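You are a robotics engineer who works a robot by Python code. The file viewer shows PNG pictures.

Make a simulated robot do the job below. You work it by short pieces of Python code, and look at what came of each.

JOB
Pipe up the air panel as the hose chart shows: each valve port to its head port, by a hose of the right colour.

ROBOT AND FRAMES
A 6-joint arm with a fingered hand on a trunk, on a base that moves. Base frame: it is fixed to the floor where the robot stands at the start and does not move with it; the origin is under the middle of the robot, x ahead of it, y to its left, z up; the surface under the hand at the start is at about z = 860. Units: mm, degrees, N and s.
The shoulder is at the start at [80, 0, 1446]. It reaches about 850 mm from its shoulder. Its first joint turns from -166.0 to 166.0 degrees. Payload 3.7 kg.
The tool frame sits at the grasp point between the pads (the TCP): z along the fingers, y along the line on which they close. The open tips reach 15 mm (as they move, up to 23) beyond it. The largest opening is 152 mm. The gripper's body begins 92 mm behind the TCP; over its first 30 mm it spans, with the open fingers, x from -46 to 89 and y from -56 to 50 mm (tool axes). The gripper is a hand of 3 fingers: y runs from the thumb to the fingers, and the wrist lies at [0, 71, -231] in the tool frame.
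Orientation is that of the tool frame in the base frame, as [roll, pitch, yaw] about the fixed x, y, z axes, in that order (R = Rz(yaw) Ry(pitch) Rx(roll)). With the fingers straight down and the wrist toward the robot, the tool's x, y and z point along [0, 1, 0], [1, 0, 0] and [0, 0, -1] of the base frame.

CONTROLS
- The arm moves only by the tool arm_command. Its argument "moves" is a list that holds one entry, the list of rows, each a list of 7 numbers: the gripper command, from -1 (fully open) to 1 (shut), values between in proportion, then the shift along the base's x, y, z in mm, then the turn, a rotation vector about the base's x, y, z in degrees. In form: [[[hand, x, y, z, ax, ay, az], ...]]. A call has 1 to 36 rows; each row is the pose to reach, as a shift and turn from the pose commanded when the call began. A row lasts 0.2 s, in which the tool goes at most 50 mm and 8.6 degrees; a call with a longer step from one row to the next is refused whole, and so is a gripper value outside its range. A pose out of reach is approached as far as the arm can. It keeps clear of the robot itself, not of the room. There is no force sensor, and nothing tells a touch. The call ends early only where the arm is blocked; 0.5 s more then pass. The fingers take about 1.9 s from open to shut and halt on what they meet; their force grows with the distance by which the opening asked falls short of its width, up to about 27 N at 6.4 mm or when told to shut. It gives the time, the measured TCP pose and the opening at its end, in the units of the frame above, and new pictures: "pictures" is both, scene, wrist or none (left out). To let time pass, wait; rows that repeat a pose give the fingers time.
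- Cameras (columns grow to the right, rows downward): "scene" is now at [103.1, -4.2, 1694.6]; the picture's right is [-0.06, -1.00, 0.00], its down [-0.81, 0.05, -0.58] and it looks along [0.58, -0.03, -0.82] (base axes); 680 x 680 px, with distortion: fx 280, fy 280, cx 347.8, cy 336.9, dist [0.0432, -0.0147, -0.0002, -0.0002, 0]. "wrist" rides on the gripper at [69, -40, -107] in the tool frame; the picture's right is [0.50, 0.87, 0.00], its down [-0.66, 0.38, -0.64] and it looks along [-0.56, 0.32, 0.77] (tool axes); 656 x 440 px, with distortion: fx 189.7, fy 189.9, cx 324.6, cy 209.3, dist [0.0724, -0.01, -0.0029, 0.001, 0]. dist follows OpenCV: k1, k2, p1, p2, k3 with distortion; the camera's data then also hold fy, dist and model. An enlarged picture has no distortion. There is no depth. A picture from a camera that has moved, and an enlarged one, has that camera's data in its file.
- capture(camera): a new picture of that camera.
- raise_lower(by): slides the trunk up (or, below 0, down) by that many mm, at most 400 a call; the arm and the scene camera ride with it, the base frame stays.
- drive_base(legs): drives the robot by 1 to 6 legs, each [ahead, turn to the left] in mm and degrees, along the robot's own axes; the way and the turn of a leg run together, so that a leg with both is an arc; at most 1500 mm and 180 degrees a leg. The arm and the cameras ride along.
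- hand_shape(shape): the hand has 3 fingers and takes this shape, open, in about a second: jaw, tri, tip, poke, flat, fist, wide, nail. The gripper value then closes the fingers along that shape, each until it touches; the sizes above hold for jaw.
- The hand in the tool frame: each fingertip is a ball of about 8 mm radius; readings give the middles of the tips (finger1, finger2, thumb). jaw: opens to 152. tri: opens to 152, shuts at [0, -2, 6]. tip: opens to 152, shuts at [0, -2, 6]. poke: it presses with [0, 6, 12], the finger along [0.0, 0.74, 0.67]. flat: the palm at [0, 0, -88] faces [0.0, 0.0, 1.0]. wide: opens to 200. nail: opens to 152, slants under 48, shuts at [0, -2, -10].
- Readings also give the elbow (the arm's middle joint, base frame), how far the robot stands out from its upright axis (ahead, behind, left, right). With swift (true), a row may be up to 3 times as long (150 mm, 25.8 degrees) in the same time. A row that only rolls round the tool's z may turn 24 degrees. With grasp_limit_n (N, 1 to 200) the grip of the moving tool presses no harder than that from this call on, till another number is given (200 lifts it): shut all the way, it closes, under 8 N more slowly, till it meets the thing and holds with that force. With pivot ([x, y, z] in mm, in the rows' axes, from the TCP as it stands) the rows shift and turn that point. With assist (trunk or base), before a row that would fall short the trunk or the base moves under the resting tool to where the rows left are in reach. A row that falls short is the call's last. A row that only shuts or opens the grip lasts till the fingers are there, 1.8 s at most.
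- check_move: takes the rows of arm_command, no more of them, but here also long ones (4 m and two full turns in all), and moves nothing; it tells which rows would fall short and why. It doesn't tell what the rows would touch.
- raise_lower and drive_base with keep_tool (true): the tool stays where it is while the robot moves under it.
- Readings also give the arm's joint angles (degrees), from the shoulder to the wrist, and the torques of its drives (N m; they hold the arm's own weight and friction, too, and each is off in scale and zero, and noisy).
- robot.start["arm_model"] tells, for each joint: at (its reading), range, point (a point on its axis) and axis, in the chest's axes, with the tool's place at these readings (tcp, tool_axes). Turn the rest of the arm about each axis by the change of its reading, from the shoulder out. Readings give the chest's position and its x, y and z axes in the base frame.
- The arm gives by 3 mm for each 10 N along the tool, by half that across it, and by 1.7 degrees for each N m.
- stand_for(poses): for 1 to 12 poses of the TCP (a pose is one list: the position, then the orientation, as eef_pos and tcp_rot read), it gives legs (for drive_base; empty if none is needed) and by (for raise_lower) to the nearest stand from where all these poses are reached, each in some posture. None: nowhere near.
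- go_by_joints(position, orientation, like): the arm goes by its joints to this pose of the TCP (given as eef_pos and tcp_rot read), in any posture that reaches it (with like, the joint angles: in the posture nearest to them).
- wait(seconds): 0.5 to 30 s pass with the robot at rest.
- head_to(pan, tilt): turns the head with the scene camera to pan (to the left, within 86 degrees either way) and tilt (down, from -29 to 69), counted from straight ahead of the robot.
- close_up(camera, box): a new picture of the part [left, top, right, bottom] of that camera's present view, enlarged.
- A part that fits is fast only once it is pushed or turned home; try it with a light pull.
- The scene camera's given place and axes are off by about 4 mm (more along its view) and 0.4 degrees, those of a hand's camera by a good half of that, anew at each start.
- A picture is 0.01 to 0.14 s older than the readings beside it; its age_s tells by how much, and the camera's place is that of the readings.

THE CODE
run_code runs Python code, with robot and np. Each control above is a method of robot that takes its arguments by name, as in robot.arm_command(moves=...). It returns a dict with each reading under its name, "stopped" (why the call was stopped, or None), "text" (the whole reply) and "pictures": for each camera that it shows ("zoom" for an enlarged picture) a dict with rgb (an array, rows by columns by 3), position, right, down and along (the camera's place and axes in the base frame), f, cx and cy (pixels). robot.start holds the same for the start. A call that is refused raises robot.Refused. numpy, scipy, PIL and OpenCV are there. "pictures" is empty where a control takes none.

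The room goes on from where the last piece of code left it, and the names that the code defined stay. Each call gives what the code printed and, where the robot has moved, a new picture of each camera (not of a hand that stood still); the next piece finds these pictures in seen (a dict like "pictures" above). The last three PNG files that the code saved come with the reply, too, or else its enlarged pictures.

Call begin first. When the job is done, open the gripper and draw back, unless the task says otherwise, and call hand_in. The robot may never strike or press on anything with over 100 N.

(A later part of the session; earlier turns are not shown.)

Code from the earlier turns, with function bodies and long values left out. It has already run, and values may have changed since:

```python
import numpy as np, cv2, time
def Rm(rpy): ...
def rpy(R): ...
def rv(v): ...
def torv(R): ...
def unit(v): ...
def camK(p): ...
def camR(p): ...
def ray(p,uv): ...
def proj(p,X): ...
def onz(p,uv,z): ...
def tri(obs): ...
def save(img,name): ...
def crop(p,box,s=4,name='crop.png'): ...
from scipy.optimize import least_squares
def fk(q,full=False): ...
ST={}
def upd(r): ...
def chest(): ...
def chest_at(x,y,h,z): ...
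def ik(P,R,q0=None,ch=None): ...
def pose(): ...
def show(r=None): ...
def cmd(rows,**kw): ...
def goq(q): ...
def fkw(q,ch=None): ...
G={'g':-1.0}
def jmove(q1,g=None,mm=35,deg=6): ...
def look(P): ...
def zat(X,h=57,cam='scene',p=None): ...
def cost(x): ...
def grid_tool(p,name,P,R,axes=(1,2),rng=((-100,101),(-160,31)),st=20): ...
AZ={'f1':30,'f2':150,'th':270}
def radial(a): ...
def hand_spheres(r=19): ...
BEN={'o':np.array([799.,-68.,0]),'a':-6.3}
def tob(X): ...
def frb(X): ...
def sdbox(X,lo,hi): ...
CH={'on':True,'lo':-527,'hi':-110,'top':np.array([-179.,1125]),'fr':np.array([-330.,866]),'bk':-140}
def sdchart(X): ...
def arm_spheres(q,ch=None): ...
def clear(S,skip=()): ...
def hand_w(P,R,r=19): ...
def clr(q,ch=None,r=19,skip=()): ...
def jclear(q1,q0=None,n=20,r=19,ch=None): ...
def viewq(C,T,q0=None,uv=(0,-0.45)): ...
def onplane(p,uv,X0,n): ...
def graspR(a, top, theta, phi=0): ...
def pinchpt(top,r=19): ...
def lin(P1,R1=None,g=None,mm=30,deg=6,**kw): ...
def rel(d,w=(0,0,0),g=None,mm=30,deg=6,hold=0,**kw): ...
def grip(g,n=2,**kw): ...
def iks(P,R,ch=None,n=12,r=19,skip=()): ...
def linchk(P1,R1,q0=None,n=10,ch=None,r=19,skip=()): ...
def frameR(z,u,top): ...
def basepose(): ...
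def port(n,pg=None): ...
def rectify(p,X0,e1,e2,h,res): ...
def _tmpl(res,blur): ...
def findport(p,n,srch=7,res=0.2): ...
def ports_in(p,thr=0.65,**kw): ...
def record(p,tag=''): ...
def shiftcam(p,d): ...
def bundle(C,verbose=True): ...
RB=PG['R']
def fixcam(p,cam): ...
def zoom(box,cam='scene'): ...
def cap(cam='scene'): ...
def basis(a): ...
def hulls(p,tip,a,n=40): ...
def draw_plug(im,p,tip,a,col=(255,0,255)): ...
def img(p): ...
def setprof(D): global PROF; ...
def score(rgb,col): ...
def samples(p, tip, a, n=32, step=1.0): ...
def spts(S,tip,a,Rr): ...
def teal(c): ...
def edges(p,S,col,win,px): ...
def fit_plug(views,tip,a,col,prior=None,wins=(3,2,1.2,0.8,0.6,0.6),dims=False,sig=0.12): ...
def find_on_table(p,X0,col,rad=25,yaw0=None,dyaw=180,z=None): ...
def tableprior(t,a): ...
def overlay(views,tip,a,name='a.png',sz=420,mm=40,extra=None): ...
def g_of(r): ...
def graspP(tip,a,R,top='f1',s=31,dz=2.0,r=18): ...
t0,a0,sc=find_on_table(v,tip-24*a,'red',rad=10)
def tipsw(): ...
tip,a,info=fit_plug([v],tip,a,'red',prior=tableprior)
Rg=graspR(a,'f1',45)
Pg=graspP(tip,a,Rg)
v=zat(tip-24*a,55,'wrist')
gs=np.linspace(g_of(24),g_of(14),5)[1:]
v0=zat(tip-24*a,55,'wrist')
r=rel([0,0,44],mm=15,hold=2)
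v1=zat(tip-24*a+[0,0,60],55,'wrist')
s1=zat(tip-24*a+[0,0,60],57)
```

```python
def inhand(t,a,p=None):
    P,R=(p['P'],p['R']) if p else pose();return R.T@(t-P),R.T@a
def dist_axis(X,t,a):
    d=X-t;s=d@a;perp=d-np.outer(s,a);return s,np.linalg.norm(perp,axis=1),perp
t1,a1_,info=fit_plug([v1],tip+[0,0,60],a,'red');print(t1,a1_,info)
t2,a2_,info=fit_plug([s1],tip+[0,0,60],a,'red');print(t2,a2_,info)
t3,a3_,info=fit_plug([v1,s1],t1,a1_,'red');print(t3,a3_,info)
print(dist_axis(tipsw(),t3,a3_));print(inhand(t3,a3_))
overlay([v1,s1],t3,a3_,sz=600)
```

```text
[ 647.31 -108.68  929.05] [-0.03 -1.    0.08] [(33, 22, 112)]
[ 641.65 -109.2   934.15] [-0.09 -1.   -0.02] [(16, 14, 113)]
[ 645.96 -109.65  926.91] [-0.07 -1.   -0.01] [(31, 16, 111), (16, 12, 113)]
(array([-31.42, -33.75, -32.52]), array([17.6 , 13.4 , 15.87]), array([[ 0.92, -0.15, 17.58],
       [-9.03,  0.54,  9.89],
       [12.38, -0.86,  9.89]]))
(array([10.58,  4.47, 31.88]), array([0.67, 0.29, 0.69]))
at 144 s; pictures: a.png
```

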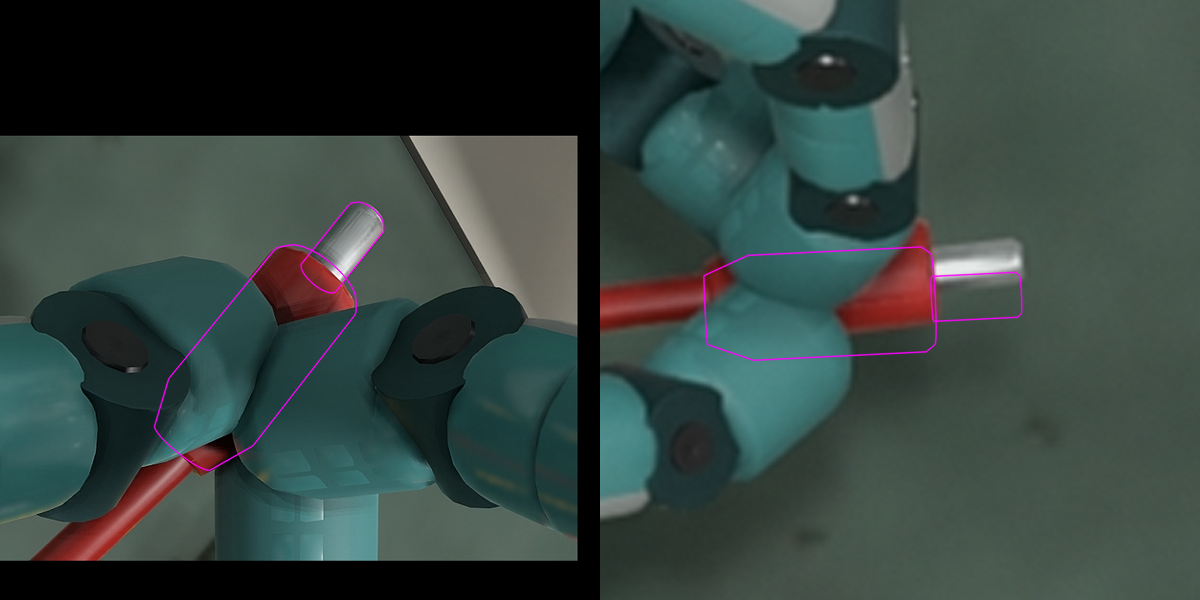

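```python
rel([0,0,-58],mm=15);grip(g_of(25),n=3);rel([0,0,50],mm=15);show()
def meas(X,col,rad=12,yaw0=None,dyaw=40):
    v=zat(X,55,'wrist');t0,a0,sc=find_on_table(v,X,col,rad=rad,yaw0=yaw0,dyaw=dyaw);t,a,info=fit_plug([v],t0,a0,col,prior=tableprior);print('plug',t,a,info,sc);return t,a,v
rel(-25*a+[0,0,-10]);
tip,a,v=meas(tip-24*a,'red');overlay([v],tip,a,'b.png')
Rg=graspR(a,'f1',45);Pg=graspP(tip,a,Rg)
lin(Pg+[0,0,12],Rg,g=g_of(22),mm=15);lin(Pg,Rg,mm=4,hold=1);print(tipsw())
ims=[]
for F in (3,6,10,15):
    r=grip(1,n=3,grasp_limit_n=F);print(F,r['fingertips'],r['grip_width'],tipsw()[:,2]);v=zat(tip-24*a,55,'wrist');ims.append(v['rgb'][::2,::2])
save(np.hstack(ims),'a.png')
```

```text
t 147.5 pos [647.9, -79.0, 932.6] rot [154.8, -36.4, -59.9] w 33.6 q [-19.5, 15.4, 0.0, 86.0, -29.3, -75.4, 158.9] stop None
plug [ 649.52 -108.76  867.68] [-0.05 -1.   -0.01] [(33, 51, 110)] 0.68
[[ 650.25 -100.48  892.1 ]
 [ 632.07  -75.93  868.83]
 [ 668.64  -76.9   870.36]]
3 [[6.1, 2.3, 5.0], [-11.0, 7.2, 4.8], [-0.3, -15.3, 6.5]] 12.4 [881.71 873.15 870.71]
6 [[4.3, 1.7, 4.9], [-11.0, 5.9, 4.5], [-0.3, -14.6, 4.7]] 11.4 [881.41 873.8  873.15]
10 [[4.3, 1.7, 4.9], [-11.0, 5.9, 4.5], [-0.3, -14.6, 4.7]] 11.4 [881.29 873.73 873.02]
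15 [[4.3, 1.7, 4.9], [-11.0, 5.9, 4.5], [-0.3, -14.6, 4.7]] 11.4 [881.29 873.73 873.02]
at 155 s; pictures: scene, wrist, b.png, a.png
```

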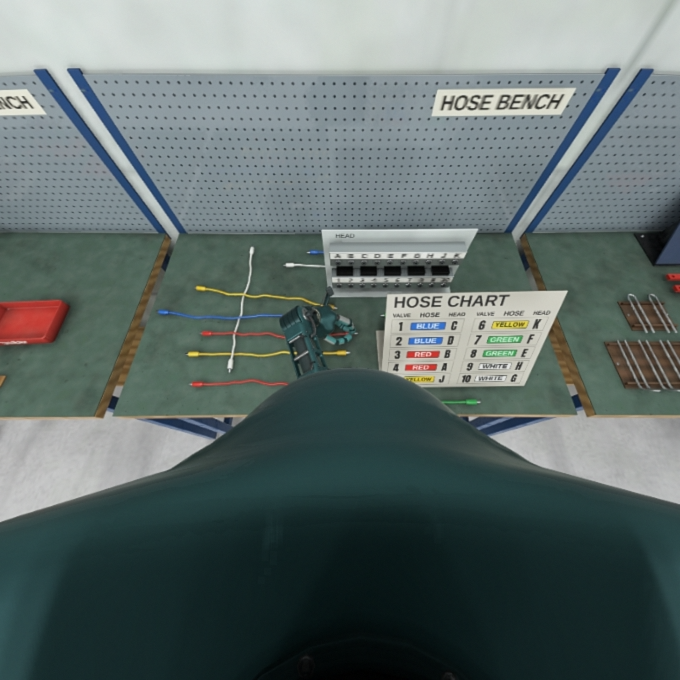

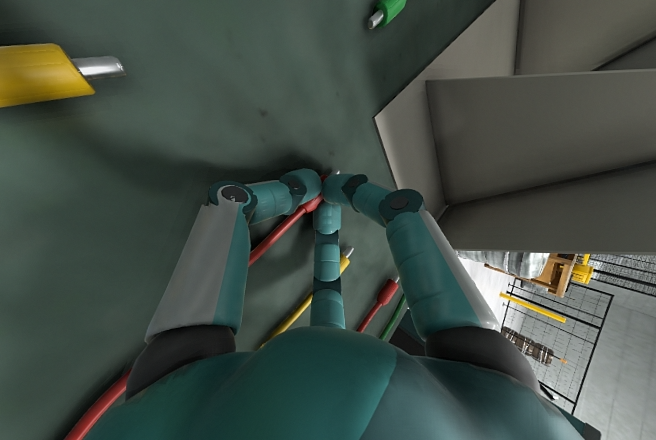

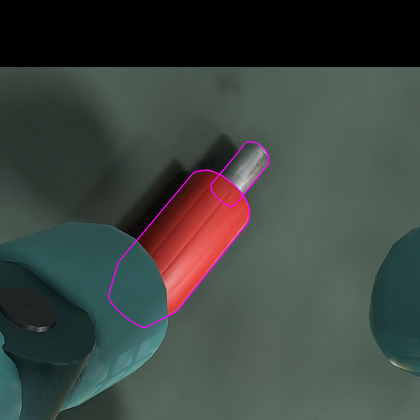

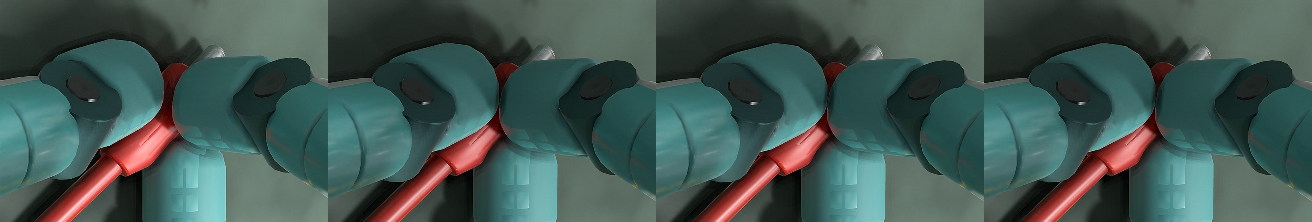

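```python
def pnpfix(p,thr=0.8,srch=7,sp=1.5,sa=0.25,verbose=True):
    f=ports_in(p,thr,srch=srch)
    if len(f)<1: 
        if verbose: print('no ports')
        return p
    X=np.array([port(n) for n in f]);U_=np.array([v[0] for v in f.values()])
    s=least_squares(lambda d:np.r_[d[:3]/sp,d[3:]/sa,(np.atleast_2d(proj(shiftcam(p,d),X))-U_).ravel()/0.15],np.zeros(6),loss='soft_l1')
    if verbose: print('pnp',list(f),s.x,round(s.fun[6:].std()*.15,2))
    q=shiftcam(p,s.x);q['d']=s.x;q['nports']=list(f);return q
r=rel([0,0,16],mm=8);r=rel([0,0,44],mm=15,hold=2);print(r['eef_pos'],r['fingertips'],r['grip_width'])
v1=zat(tip-24*a+[0,0,60],55,'wrist');s1=zat(tip-24*a+[40,0,60],57);s1=pnpfix(s1,sp=3,sa=.4)
t1,a1_,info=fit_plug([v1],tip+[0,0,60],a,'red');print(t1,a1_,info)
t3,a3_,info=fit_plug([v1,s1],t1,a1_,'red');print(t3,a3_,info)
print(dist_axis(tipsw(),t3,a3_));print(inhand(t3,a3_))
overlay([v1,s1],t3,a3_,sz=600)
```

```text
[651.7, -79.7, 940.8] [[5.6, 3.1, 7.1], [-5.9, 4.4, 5.9], [0.4, -7.3, 6.0]] 0.0
pnp ['1', '2', '3', '4', '5', '6', 'A', 'B', 'C', 'D', 'E'] [-0.16 -0.05  0.19 -0.03  0.03  0.  ] 0.02
[ 653.64 -108.33  926.5 ] [ 0.07 -1.    0.06] [(1, 0, 112)]
[661.81 -99.85 943.31] [-0.23 -0.7   0.68] [(7, 10, 115), (16, 0, 103)]
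(array([ -7.18, -15.02, -17.93]), array([13.41, 21.88, 10.  ]), array([[-12.06,   5.61,   1.72],
       [-20.33,   7.98,   1.38],
       [ -7.71,   5.55,   3.12]]))
(array([19.22, -1.65, 11.93]), array([0.76, 0.66, 0.  ]))
at 157 s; pictures: scene, wrist, a.png
```

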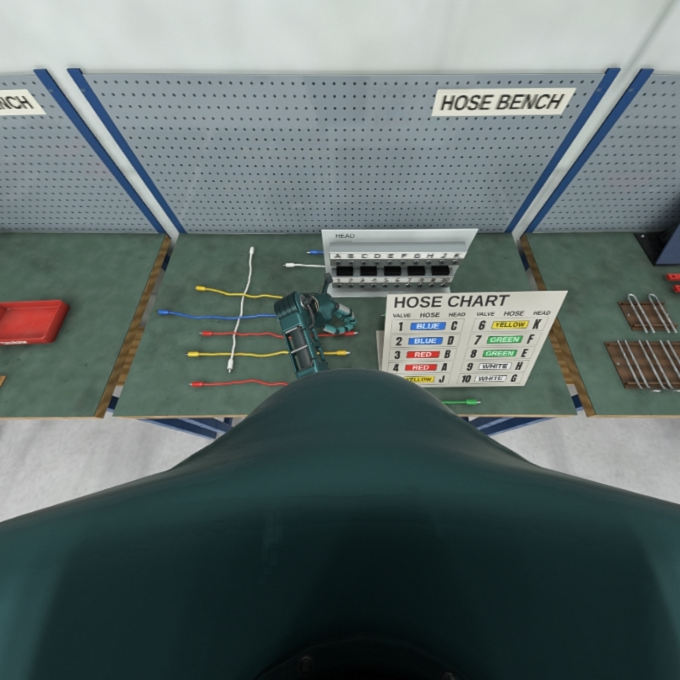

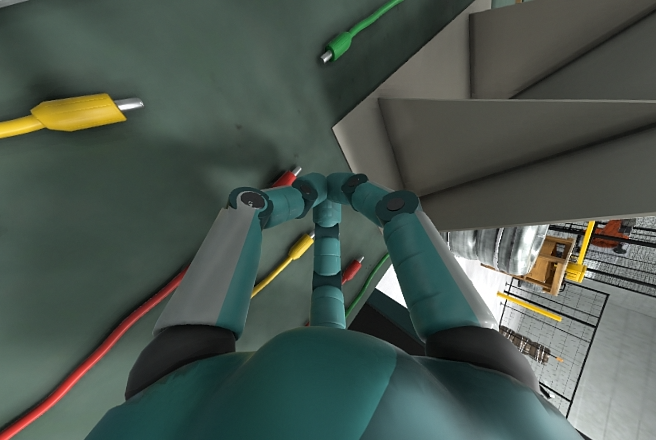

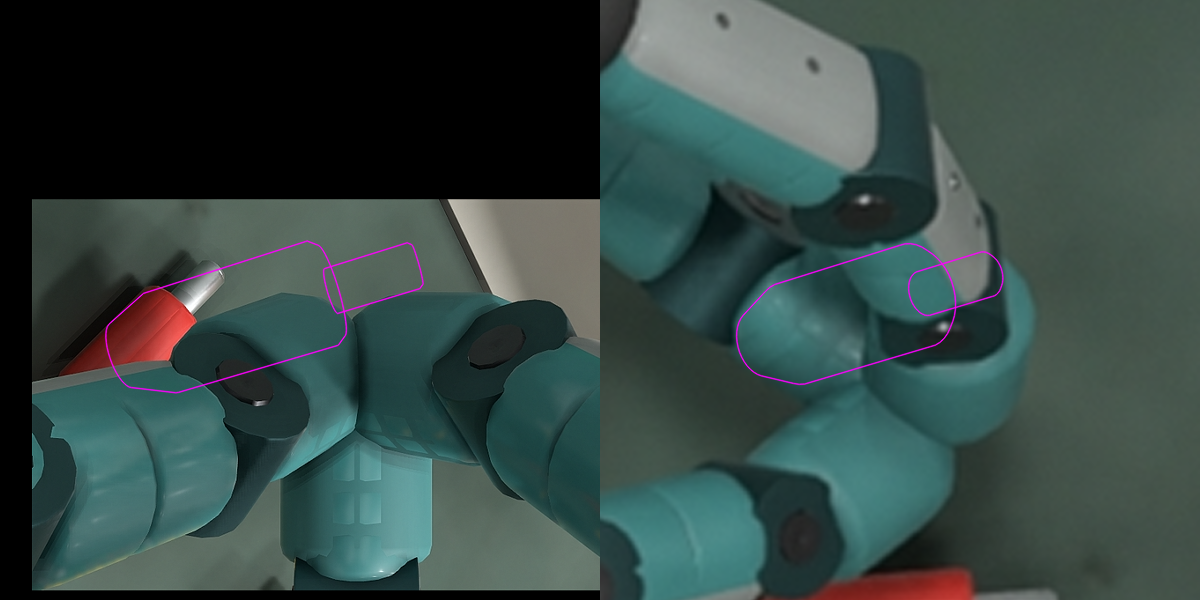

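```python
grip(g_of(20),grasp_limit_n=200)
rel(-30*a+[0,0,-15])
tip,a,v=meas(tip-24*a,'red');overlay([v],tip,a,'b.png')
def descend(z_from,step=1.0,nmax=8,thr=0.9):
    t0=None
    for i in range(nmax):
        r=rel([0,0,-step],hold=1);T=np.array(r['joint torques']);t0=T if t0 is None else t0
        print(r['eef_pos'],tipsw()[:,2],T)
        if T[3]-t0[3]<-thr: break
Rg=graspR(a,'f1',60);Pg=graspP(tip,a,Rg,r=19,dz=3)
print(linchk(Pg+[0,0,15],Rg))
lin(Pg+[0,0,15],Rg,g=g_of(19),mm=15);lin(Pg+[0,0,3],Rg,mm=4,hold=1);print(tipsw())
descend(0)
v=zat(tip-24*a,55,'wrist');overlay([v],tip,a,sz=600)
```

```text
plug [651.79 -66.78 867.95] [ 0.05  1.   -0.  ] [(0, 34, 112)] 0.64
(array([  22.16,   48.82,    0.  ,   13.48,   13.1 , -101.55,  -72.08]), np.float64(30.0), (np.float64(-42.9), 'chart'), 34)
[[655.3  -76.53 916.36]
 [662.46 -98.42 889.2 ]
 [631.44 -81.85 891.09]]
[647.0, -92.1, 901.7] [915.94 888.78 890.7 ] [-0.67 13.64 -0.74  2.9   0.64 -0.66  0.  ]
[645.6, -90.9, 899.9] [914.17 886.93 888.96] [-0.43 13.35 -0.95  2.71  0.67 -0.67 -0.04]
[645.9, -91.1, 900.2] [914.47 887.31 889.17] [-0.95 13.06 -0.91  2.9   0.61 -0.71 -0.02]
[646.6, -90.0, 899.0] [913.24 886.08 888.  ] [-0.63 14.14 -1.06  2.83  0.68 -0.71 -0.07]
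[646.6, -90.1, 899.1] [913.37 886.18 888.11] [-0.45 13.92 -0.94  3.    0.64 -0.7  -0.05]
[646.9, -91.1, 897.3] [911.54 884.38 886.3 ] [-0.8  13.28 -0.57  3.22  0.61 -0.63 -0.02]
[644.9, -89.4, 897.0] [911.24 884.08 886.  ] [-0.81 13.44 -0.91  2.97  0.65 -0.67 -0.03]
[645.1, -90.7, 896.6] [910.82 883.74 885.54] [-0.21 13.94 -0.98  2.59  0.68 -0.78 -0.05]
at 170 s; pictures: scene, wrist, b.png, a.png
```

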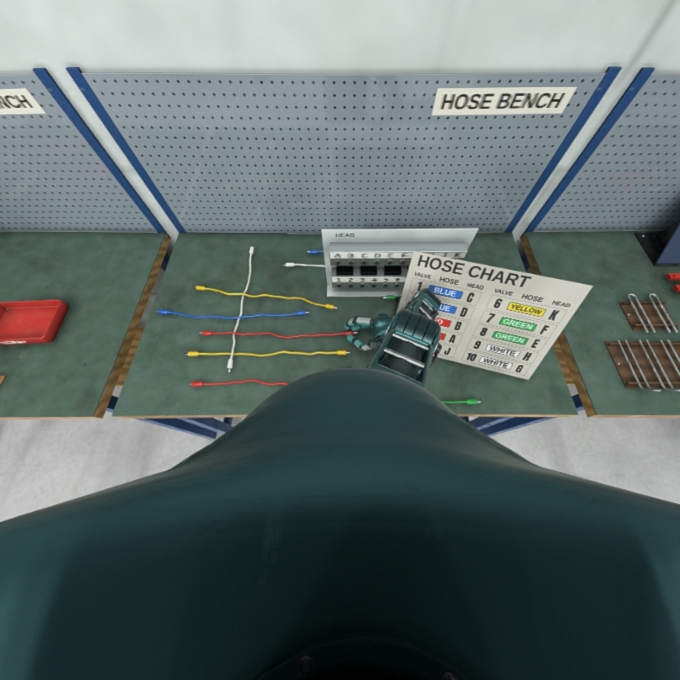

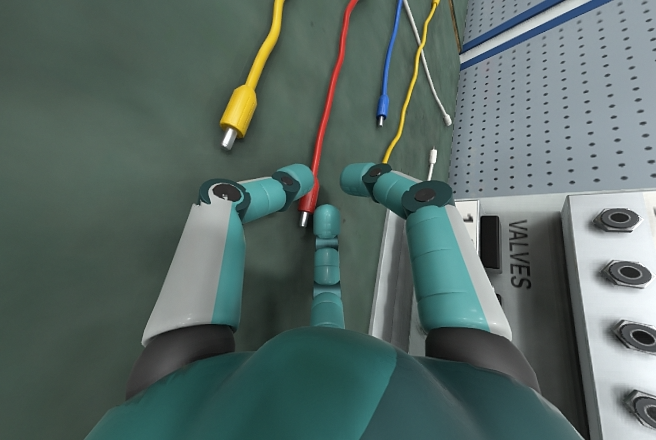

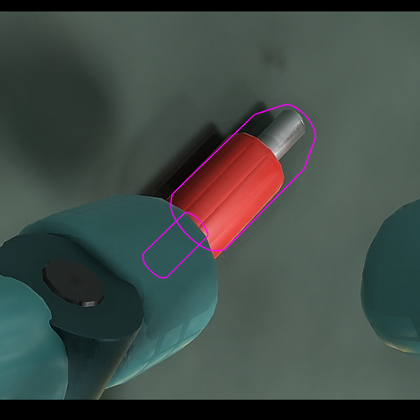

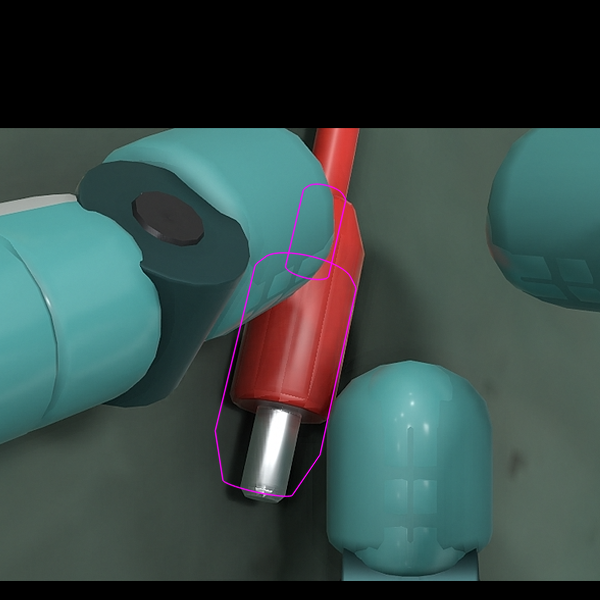

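```python
show()
zz=zoom([360,230,610,420]);w=cap('wrist')
P,R,pts=fkw(ST['joint angles']);print(tob(np.array(pts)))
```

```text
t 169.7 pos [645.1, -90.7, 896.6] rot [143.1, -50.0, 109.4] w 22.1 q [26.3, 44.8, 0.0, 14.0, 25.9, -102.4, -58.3] stop None
[[-569.41  -28.14 1523.4 ]
 [-569.41  -28.13 1425.2 ]
 [-330.47 -143.53 1207.7 ]
 [-282.33 -166.86 1134.31]
 [-145.22 -233.15 1042.11]
 [-172.5  -186.81  997.31]]
at 170 s; pictures: 207_zoom.png
```

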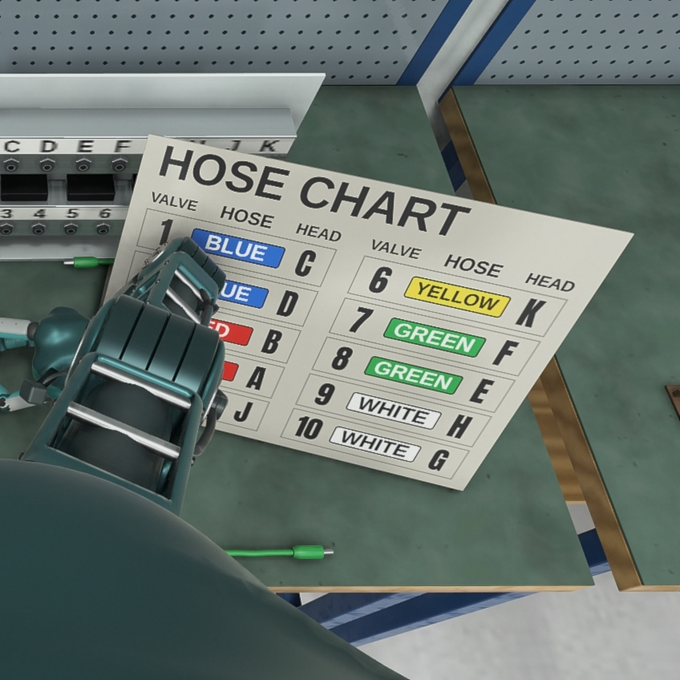

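```python
A=onz(zz,(150,135),1125);B=onz(zz,(634,234),1125);C=onz(zz,(463,490),867)
print(tob([A,B,C]),np.linalg.norm(A-B),np.linalg.norm(B-C),(unit(A-B)@unit(C-B)))
P,R=pose()
for d in ([-40,30,20],[-60,60,60],[-60,100,60]):
    q,e,c,dj=linchk(P+RB@d,R,skip=('chart',));print(d,q,e,c,tob(fkw(q)[2][4]))
```

```text
[[ -42.4  -198.53 1125.  ]
 [-155.71 -602.53 1125.  ]
 [-300.37 -560.61  867.  ]] 419.5930241481636 298.74329203625564 0.004339318869837301
[-40, 30, 20] [  25.51   32.75    0.     36.62   29.59 -115.    -55.14] 24.9 (np.float64(16.6), 'table') [[-164.51 -217.03 1032.1 ]]
[-60, 60, 60] [  22.43   49.69    0.      2.     27.17 -108.81  -64.01] 56.3 (np.float64(18.9), 'table') [[-136.55 -202.38 1041.3 ]]
[-60, 100, 60] [  16.7     6.02    0.     88.1    45.13 -115.    -27.97] 45.5 (np.float64(20.6), 'table') [[-248.4  -121.34 1073.3 ]]
at 170 s; pictures: none, as the robot has not moved
```

```python
src11=r'''
class Unsafe(Exception): pass
def setchart(A,B):
    a,b=tob([A,B]);CH['c']=(a+b)/2;d=a-b;CH['yaw']=np.degrees(np.arctan2(d[1],d[0]))-90
def sdchart(X):
    c=CH['c'].copy();c[2]=0;X=(X-c)@rv([0,0,CH['yaw']])
    a=np.array([-151.,866]);b=np.array([0,1125.]);p=X[:,[0,2]]
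    t=np.clip((p-a)@(b-a)/((b-a)@(b-a)),0,1);d=np.linalg.norm(p-a-t[:,None]*(b-a),axis=1)-2
    dy=np.maximum(np.abs(X[:,1])-209,0)
    return np.minimum(np.minimum(np.hypot(np.maximum(d,0),dy),sdbox(X,[-151,-209,860],[40,209,870])),sdbox(X,[-50,-160,860],[15,160,1040]))
def slin(P1,R1=None,g=None,mn=8,skip=(),r=20,maxturn=60,**kw):
    R1=pose()[1] if R1 is None else R1
    turn=np.linalg.norm(torv(R1@pose()[1].T))
    if turn>maxturn: raise Unsafe(f'turn {turn:.0f}')
    q,e,c,dj=linchk(np.array(P1,float),R1,skip=skip,r=r,n=max(4,int(turn/6),int(np.linalg.norm(P1-pose()[0])/25)))
    if e>1 or c[0]<mn or dj>25: raise Unsafe(f'lin {q} err {e} clear {c} dj {dj}')
    return lin(P1,R1,g,**kw)
def sj(q,mn=20,r=25,**kw):
    c=jclear(q,r=r)
    if c[0]<mn: raise Unsafe(f'joint {c}')
    return jmove(q,**kw)
'''
open('lib11.py','w').write(src11); exec(src11)
setchart(A,B);print(CH);print(clr(ST['joint angles']))
upd(robot.raise_lower(by=50));show();print(clr(ST['joint angles']))
q=np.array(ST['joint angles']);q[0]-=25;q[1]+=5;q[5]+=5
print([clr(np.array(ST['joint angles'])*(1-t)+q*t) for t in (0.1,0.3,0.6,1)])
sj(q,mn=0);show()
zz=zoom([360,230,610,420])
```

```text
{'on': True, 'lo': -535, 'hi': -110, 'top': array([-174., 1125.]), 'fr': array([-325.,  866.]), 'bk': -136, 'c': array([ -99.06, -400.53, 1125.  ]), 'yaw': np.float64(-15.667294702003531)}
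(np.float64(-11.3), 'chart')
t 170.9 pos [645.4, -90.2, 946.2] rot [143.2, -50.2, 109.3] w 22.1 q [26.3, 44.1, 0.0, 15.6, 26.1, -103.2, -57.9] stop None
(np.float64(14.0), 'chart')
[(np.float64(10.5), 'chart'), (np.float64(5.9), 'chart'), (np.float64(35.8), 'chart'), (np.float64(48.8), 'hblock')]
t 172.7 pos [693.8, 83.2, 976.3] rot [136.4, -41.8, 137.3] w 22.0 q [1.3, 46.8, 0.0, 21.3, 26.1, -101.1, -56.4] stop None
at 173 s; pictures: scene, wrist, 211_zoom.png
```

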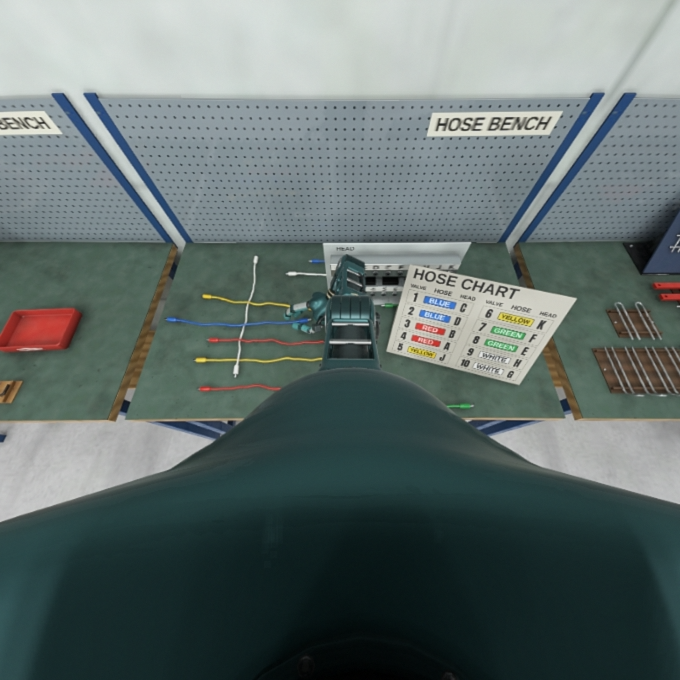

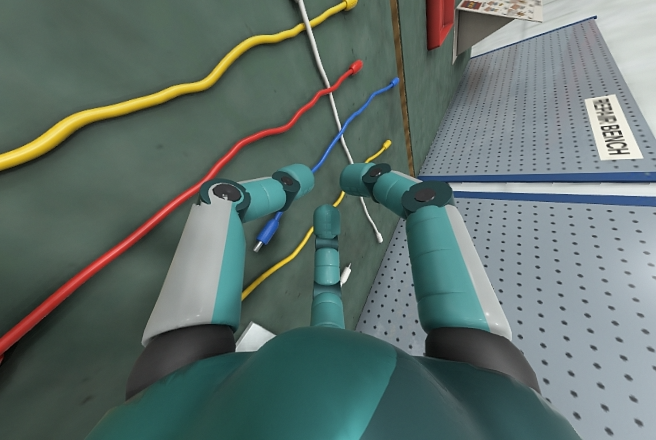

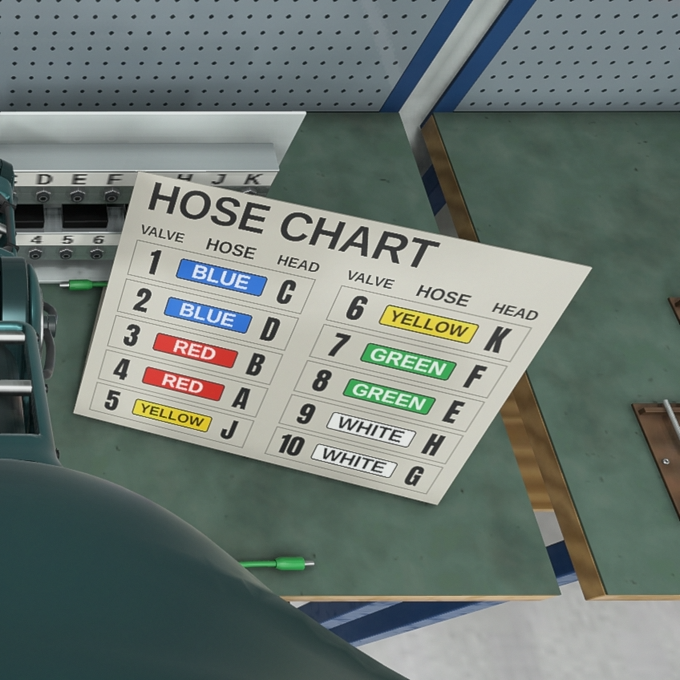

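```python
CHART0=dict(tl=np.array([608.5,-159,1123.3]),tr=np.array([566.7,-571,1125]))
src12=r'''
QT=np.array([0,55,0,105,10,-80,60.])
def wrap(a): return (a+180)%360-180
def goto(xb,yb,hb=0):
    x,y,h=basepose();d=np.array([xb-x,yb-y]);L=np.linalg.norm(d);legs=[]
    if L>15:
        a=np.degrees(np.arctan2(d[1],d[0]))
        if abs(a)>95: a=wrap(a+180);L=-L
        legs=[[0,float(wrap(a-h))],[float(L),0]];h=a
    legs.append([0,float(wrap(hb-h))]);legs=[l for l in legs if abs(l[0])+abs(l[1])>0.5]
    if legs:
        r=upd(robot.drive_base(legs=legs))
        if r['stopped']: print('BASE STOPPED',r['stopped'])
    print('base',np.array(basepose()))
def look(P):
    c,Rc=chest(); d=Rc.T@(np.array(P)-c)-np.array([100,0,260])
    pan=np.degrees(np.arctan2(d[1],d[0]));tilt=np.degrees(np.arctan2(-d[2],np.hypot(d[0],d[1])))
    r=upd(robot.head_to(pan=float(np.clip(pan,-85,85)),tilt=float(np.clip(tilt,-28,55))));return fixcam(r['pictures']['scene'],'scene')
def trunk(z):
    d=z-ST['chest position'][2];lo,hi=ST['trunk travel left (down, up)'];d=float(np.clip(d,lo+1,hi-1))
    if abs(d)>3: upd(robot.raise_lower(by=d))
'''
open('lib12.py','w').write(src12); exec(src12)
A=onz(zz,(136,171),1125);B=onz(zz,(591,267),1125);C=onz(zz,(437,504),867);D=onz(zz,(74,412),867);print(tob([A,B,C,D]),np.linalg.norm(A-B),np.linalg.norm(C-D));setchart(A,B)
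q=np.array(ST['joint angles']);q[0]=-15;q[1]=55;q[3]=60;q[5]=-95
sj(q);print(fkw(QT)[0],clr(QT));sj(QT);show()
goto(-600,-400,0)
p=look(frb([-150,-450,950]))
zz=zat(frb([-130,-420,1000]),150,p=p)
```

```text
[[ -41.09 -195.88 1125.  ]
 [-155.41 -602.26 1125.  ]
 [-300.49 -560.27  867.  ]
 [-185.98 -157.45  867.  ]] 422.148516628531 418.78421216056483
[ 879.55 -142.87 1545.92] (np.float64(198.8), 'peg')
t 180.7 pos [875.8, -144.8, 1547.2] rot [71.1, -61.7, 74.8] w 22.0 q [0.4, 54.9, 0.0, 105.8, 10.4, -80.8, 59.9] stop None
base [-582.22 -405.17    3.86]
at 191 s; pictures: scene, wrist, 217_zoom.png
```

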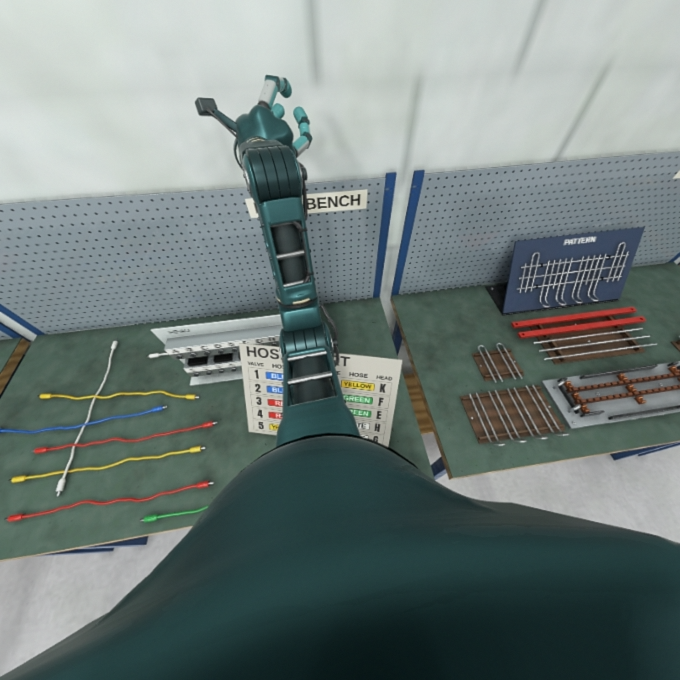

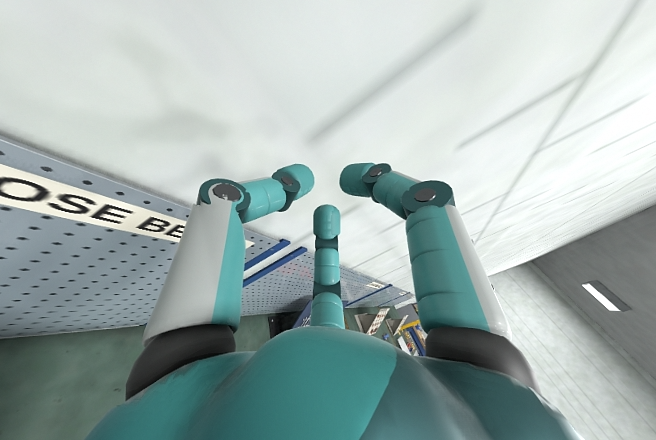

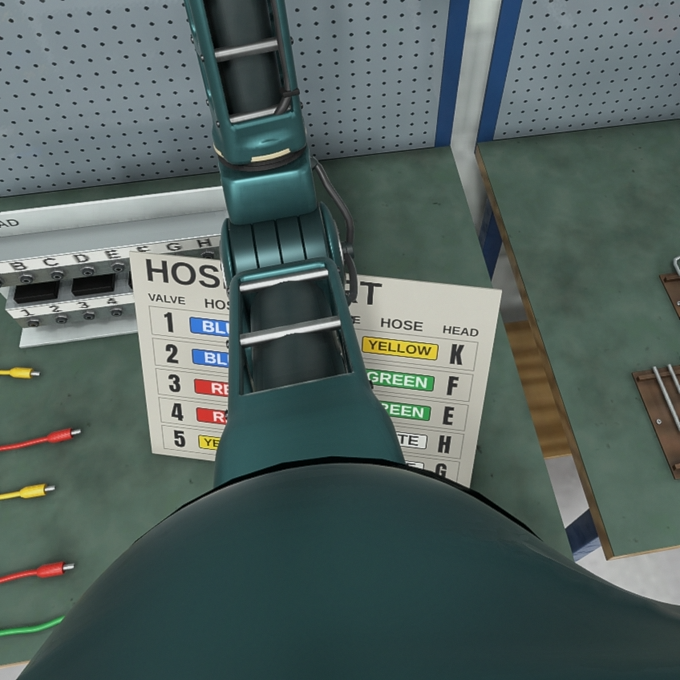

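```python
A=onz(zz,(130,252),1125);B=onz(zz,(502,290),1125);print(tob([A,B]),np.linalg.norm(A-B));setchart(A,B)
def chb(xb,yb,hb=0,z=1475):
    p=frb([xb,yb,z]);return p,rv([0,0,hb+BEN['a']])
way=np.array([[*CH['c'][:2],CH['yaw']],[-165,-480,-25],[-195,-550,-58],[-175,-600,-90],[-175,-630,-90]])
def interp(way,n=4): return np.vstack([np.linspace(a,b,n,endpoint=False) for a,b in zip(way,way[1:])]+[way[-1]])
for w in interp(way,2):
    print(w,[(rv([0,0,w[2]])@[x,y,0]+[w[0],w[1],0])[:2].round().tolist() for x,y in ((-151,209),(-151,-209),(40,-209),(40,209))])
def chartpose(w,top,s,off=0,tilt=0):
    Rc=RB@rv([0,0,w[2]]);R=frameR(Rc@rv([0,tilt,0])@[0,0,-1],Rc[:,0]*s,top)
    P=frb([w[0],w[1],1125])+Rc@[-9,off,-15]-R@(radial(AZ[top])*3+[0,0,6]);return P,R
for xb in (-580,-660,-740):
  ch=chb(xb,-405)
  for top in AZ:
    for s in (1,-1):
        P,R=chartpose(way[0],top,s)
        for q,c in iks(P,R,ch,skip=('chart',)):
            q0=q;es=[]
            for w in interp(way): q,e=ik(*chartpose(w,top,s),q,ch);es.append(e)
            print(xb,top,s,q0.round(),q.round(),round(max(es),1))
```

```text
[[ -42.74 -197.63 1125.  ]
 [-155.68 -601.59 1125.  ]] 419.4475101469787
[ -99.21 -399.61  -15.62] [[-188.0, -158.0], [-301.0, -560.0], [-117.0, -612.0], [-4.0, -209.0]]
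[-132.1  -439.81  -20.31] [[-201.0, -191.0], [-346.0, -583.0], [-167.0, -650.0], [-22.0, -258.0]]
[-165. -480.  -25.] [[-214.0, -227.0], [-390.0, -606.0], [-217.0, -686.0], [-40.0, -307.0]]
[-180.  -515.   -41.5] [[-155.0, -258.0], [-432.0, -571.0], [-289.0, -698.0], [-12.0, -385.0]]
[-195. -550.  -58.] [[-98.0, -311.0], [-452.0, -533.0], [-351.0, -695.0], [3.0, -473.0]]
[-185. -575.  -74.] [[-26.0, -372.0], [-428.0, -487.0], [-375.0, -671.0], [27.0, -556.0]]
[-175. -600.  -90.] [[34.0, -449.0], [-384.0, -449.0], [-384.0, -640.0], [34.0, -640.0]]
[-175. -615.  -90.] [[34.0, -464.0], [-384.0, -464.0], [-384.0, -655.0], [34.0, -655.0]]
[-175. -630.  -90.] [[34.0, -479.0], [-384.0, -479.0], [-384.0, -670.0], [34.0, -670.0]]
-580 f2 -1 [   7.   21.    0.  120.   32. -109.  148.] [  35.   17.    0.  125.    5. -102.  172.] 26.1
-580 th 1 [  -5.   17.    0.  125.  -13. -104. -167.] [  24.   22.    0.  118.  -40. -114. -139.] 7.2
-660 f1 -1 [  -9.   36.    0.   89.  -44. -114. -118.] [  20.   33.    0.   86.  -48. -115.  -86.] 95.4
-660 f2 -1 [   6.   31.    0.  100.   30. -101.  144.] [ 29.  26.   0. 110.   3. -95. 172.] 38.9
-660 th 1 [  -4.   28.    0.  106.  -12.  -96. -166.] [  19.   31.    0.   99.  -40. -110. -131.] 0.0
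-740 f1 1 [   6.   58.    0.   45.   41. -113.   83.] [ 30.  41.   0.  81.  34. -97. 132.] 36.7
-740 f1 -1 [  -8.   51.    0.   60.  -41. -102. -108.] [  19.   77.    0.    2.  -30. -107.  -50.] 41.3
-740 f2 -1 [  5.  43.   0.  75.  29. -90. 138.] [ 26.  36.   0.  90.   3. -86. 172.] 48.6
-740 th 1 [  -3.   39.    0.   84.  -12.  -85. -164.] [  16.   43.    0.   76.  -39. -102. -121.] 0.0
at 191 s; pictures: none, as the robot has not moved
```

```python
upd(robot.drive_base(legs=[[-160,0]]));print(basepose())
P,R=chartpose(way[0],'th',1)
q,e=ik(P+[0,0,70],R,[-3,39,0,84,-12,-85,-164]);print(q,e,jclear(q,r=40))
q2=q
for w in interp(way):
    q2,e=ik(*chartpose(w,'th',1),q2);print(q2.round(),round(e,1),end=' ')
qa=q.copy();qa[1]+=15
sj(qa,r=40,g=0.1);sj(q,r=40);show()
w=cap('wrist');im=img(w)
for X in np.linspace(A,B,15):
    u=proj(w,X);cv2.circle(im,(int(u[0]),int(u[1])),2,(255,0,255),-1)
save(im,'a.png')
```

```text
(np.float64(-741.5040176839084), np.float64(-414.13390946010213), np.float64(3.959140208171931))
[  -0.17   45.31    0.     89.13  -12.65  -95.86 -165.9 ] 2.549709499582631e-13 (np.float64(49.7), 'chart')
[  -0.   39.    0.   85.  -13.  -85. -164.] 0.0 [   2.   36.    0.   90.  -13.  -88. -164.] 0.0 [   4.   34.    0.   95.  -13.  -90. -164.] 0.0 [   6.   32.    0.   99.  -13.  -92. -164.] 0.0 [   9.   30.    0.  102.  -13.  -94. -165.] 0.0 [  10.   30.    0.  103.  -17.  -96. -160.] 0.0 [  11.   30.    0.  103.  -22.  -97. -155.] 0.0 [  12.   30.    0.  102.  -26.  -99. -150.] 0.0 [  13.   31.    0.  101.  -30. -101. -145.] 0.0 [  14.   33.    0.   97.  -33. -102. -139.] 0.0 [  15.   36.    0.   92.  -36. -104. -133.] 0.0 [  15.   38.    0.   86.  -39. -105. -126.] 0.0 [  16.   41.    0.   80.  -41. -106. -120.] 0.0 [  17.   41.    0.   80.  -40. -106. -120.]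 0.0 [  18.   42.    0.   79.  -40. -105. -120.] 0.0 [  19.   42.    0.   78.  -40. -104. -121.] 0.0 [  20.   42.    0.   78.  -39. -104. -121.] 0.0 t 203.8 pos [638.8, -445.2, 1188.1] rot [-179.8, 0.5, -112.8] w 67.4 q [-0.1, 45.3, 0.0, 89.3, -12.4, -95.8, -165.5] stop None
at 204 s; pictures: scene, wrist, a.png
```

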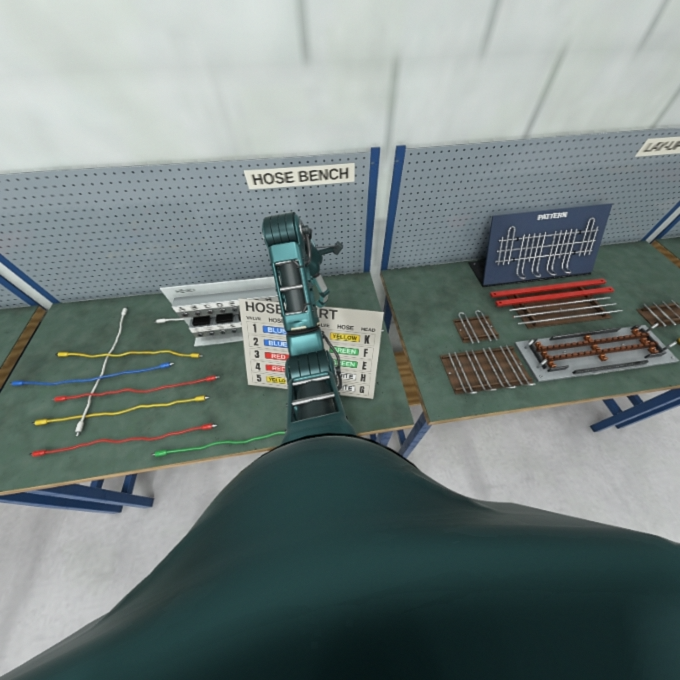

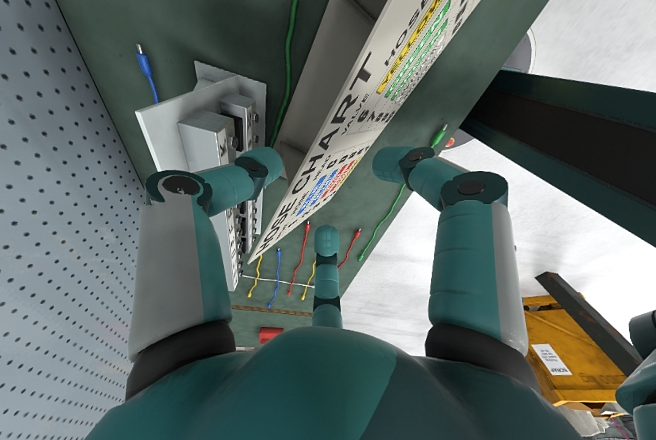

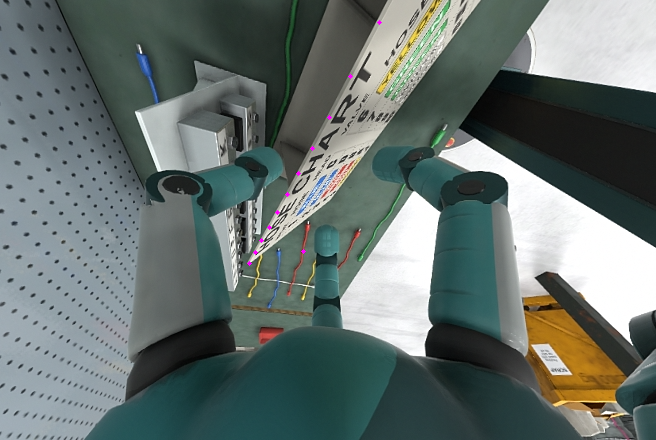

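```python
slin(P,R,mm=15,skip=('chart',));r=grip(1,grasp_limit_n=10);print(r['fingertips'],r['grip_width'])
def chart_go(w0,w1,top='th',s=1,off=0,mm=8):
    n=int(max(1,np.linalg.norm(w1[:2]-w0[:2])/mm,abs(w1[2]-w0[2])/2));P0,R0=chartpose(w0,top,s,off)
    rows=[]
    for w in np.linspace(w0,w1,n+1)[1:]:
        P,R=chartpose(w,top,s,off);rows.append([1,*(P-P0),*torv(R@R0.T)])
    r=cmd(rows);print(r['eef_pos'],r['tcp_rot'],r['fingertips'],r['grip_width'])
chart_go(way[0],way[1])
```

```text
[[8.5, 4.8, 7.5], [-9.0, 5.1, 5.9], [-0.3, -18.2, 7.7]] 6.8
[564.6, -519.0, 1116.7] [179.5, -0.2, -121.6] [[6.0, 4.3, 6.9], [-5.9, 3.1, 4.9], [-0.1, -16.6, 6.6]] 6.3
at 211 s; pictures: scene, wrist
```

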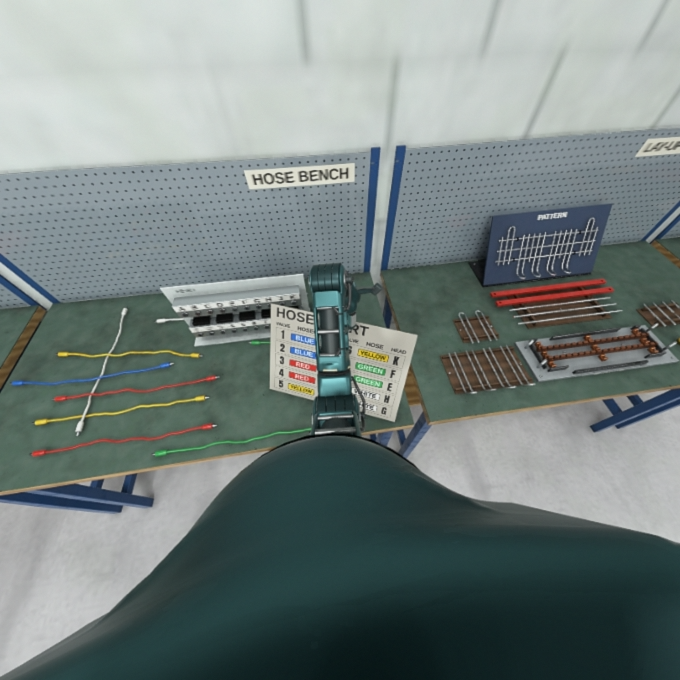

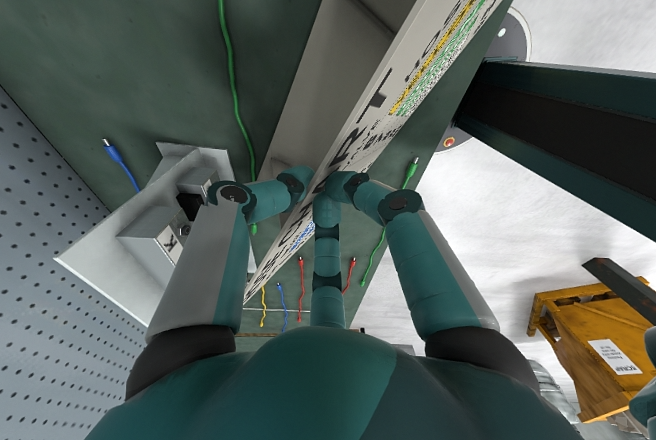

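```python
chart_go(way[1],way[2])
```

```text
[531.3, -578.9, 1115.5] [179.5, -0.5, -154.7] [[5.5, 3.2, 6.8], [-5.4, 2.3, 4.5], [0.1, -17.4, 7.1]] 6.6
at 215 s; pictures: scene, wrist
```

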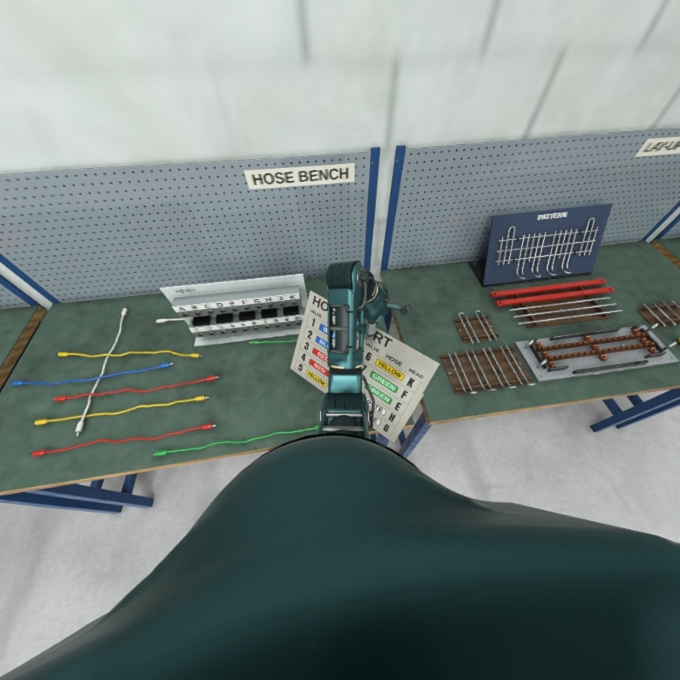

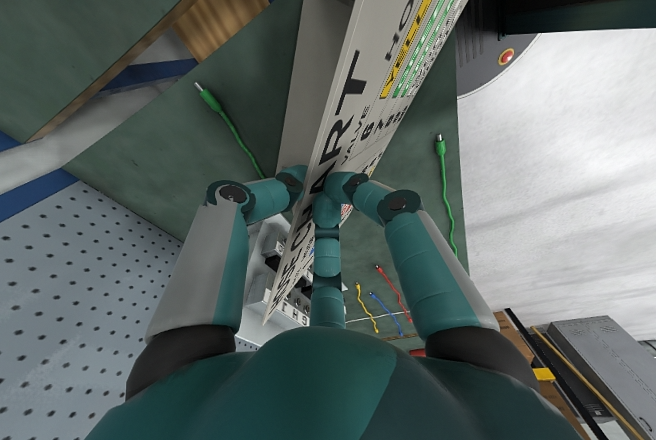

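```python
w3=np.array([-195,-605,-80.]);chart_go(way[2],w3)
zz=zat(frb([-150,-550,950]),100)
```

```text
[529.2, -632.6, 1115.1] [179.6, -0.4, -176.4] [[5.5, 3.2, 6.8], [-5.4, 2.3, 4.5], [0.1, -17.4, 7.1]] 6.7
at 218 s; pictures: scene, wrist, 233_zoom.png
```

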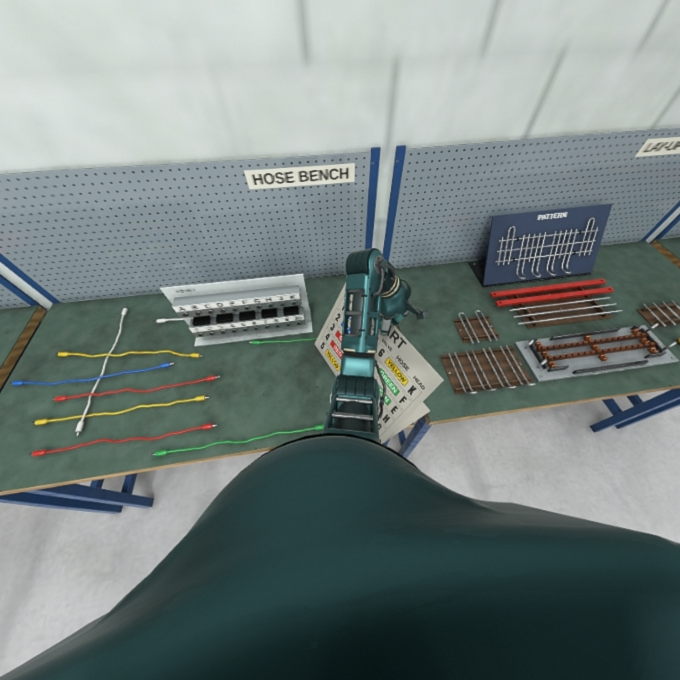

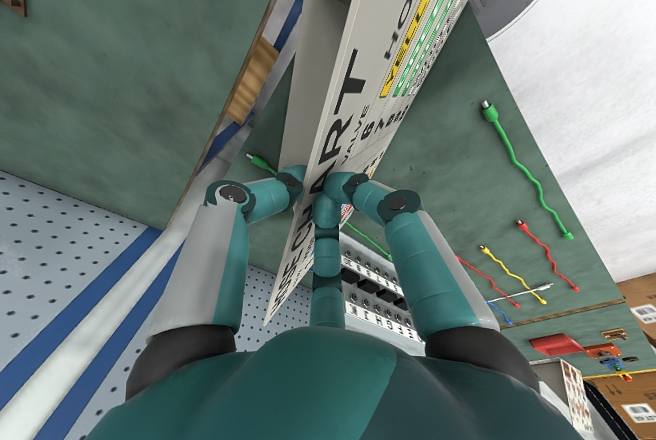

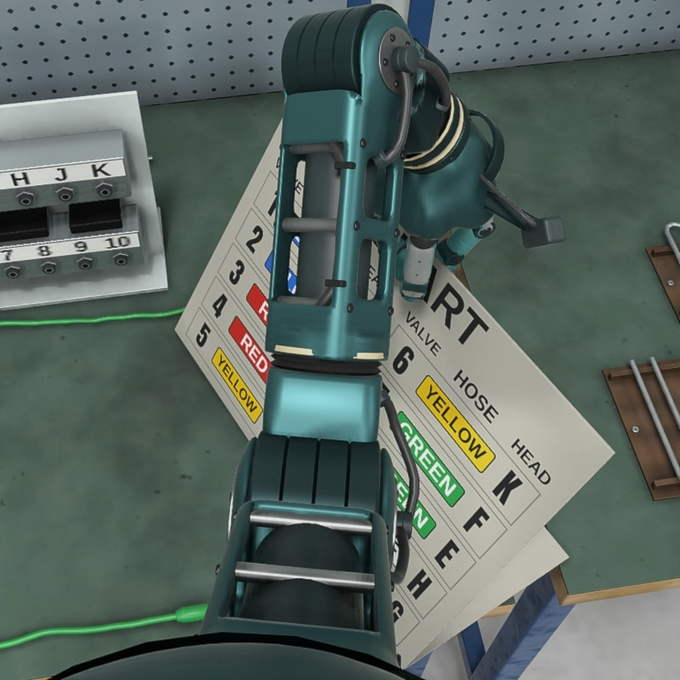

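```python
w4=np.array([-190,-625,-98.]);print(linchk(*chartpose(w4,'th',1),skip=('chart',)));chart_go(w3,w4)
w=cap('wrist');save(w['rgb'],'a.png')
rel([0,0,0],[0,0,8]);grip(0.2,n=3);rel([0,0,70],mm=15);show()
q=np.array(ST['joint angles']);q[0]=-25;q[1]+=8
CH['c']=np.array([-190,-625,1125.]);CH['yaw']=-90
sj(q,r=40);zz=zat(frb([-150,-550,950]),130)
```

```text
(array([  19.33,   42.24,    0.  ,   77.77,  -42.15, -108.23, -115.31]), np.float64(0.0), (np.float64(238.9), 'table'), 2)
[535.5, -653.9, 1114.9] [179.6, -0.5, 165.5] [[5.5, 3.2, 6.8], [-5.4, 2.3, 4.5], [0.1, -17.4, 7.1]] 7.0
t 223.8 pos [535.1, -654.5, 1185.3] rot [-179.8, -0.4, 173.2] w 60.3 q [19.5, 46.6, 0.0, 85.4, -42.5, -112.7, -129.6] stop None
at 227 s; pictures: scene, wrist, a.png
```

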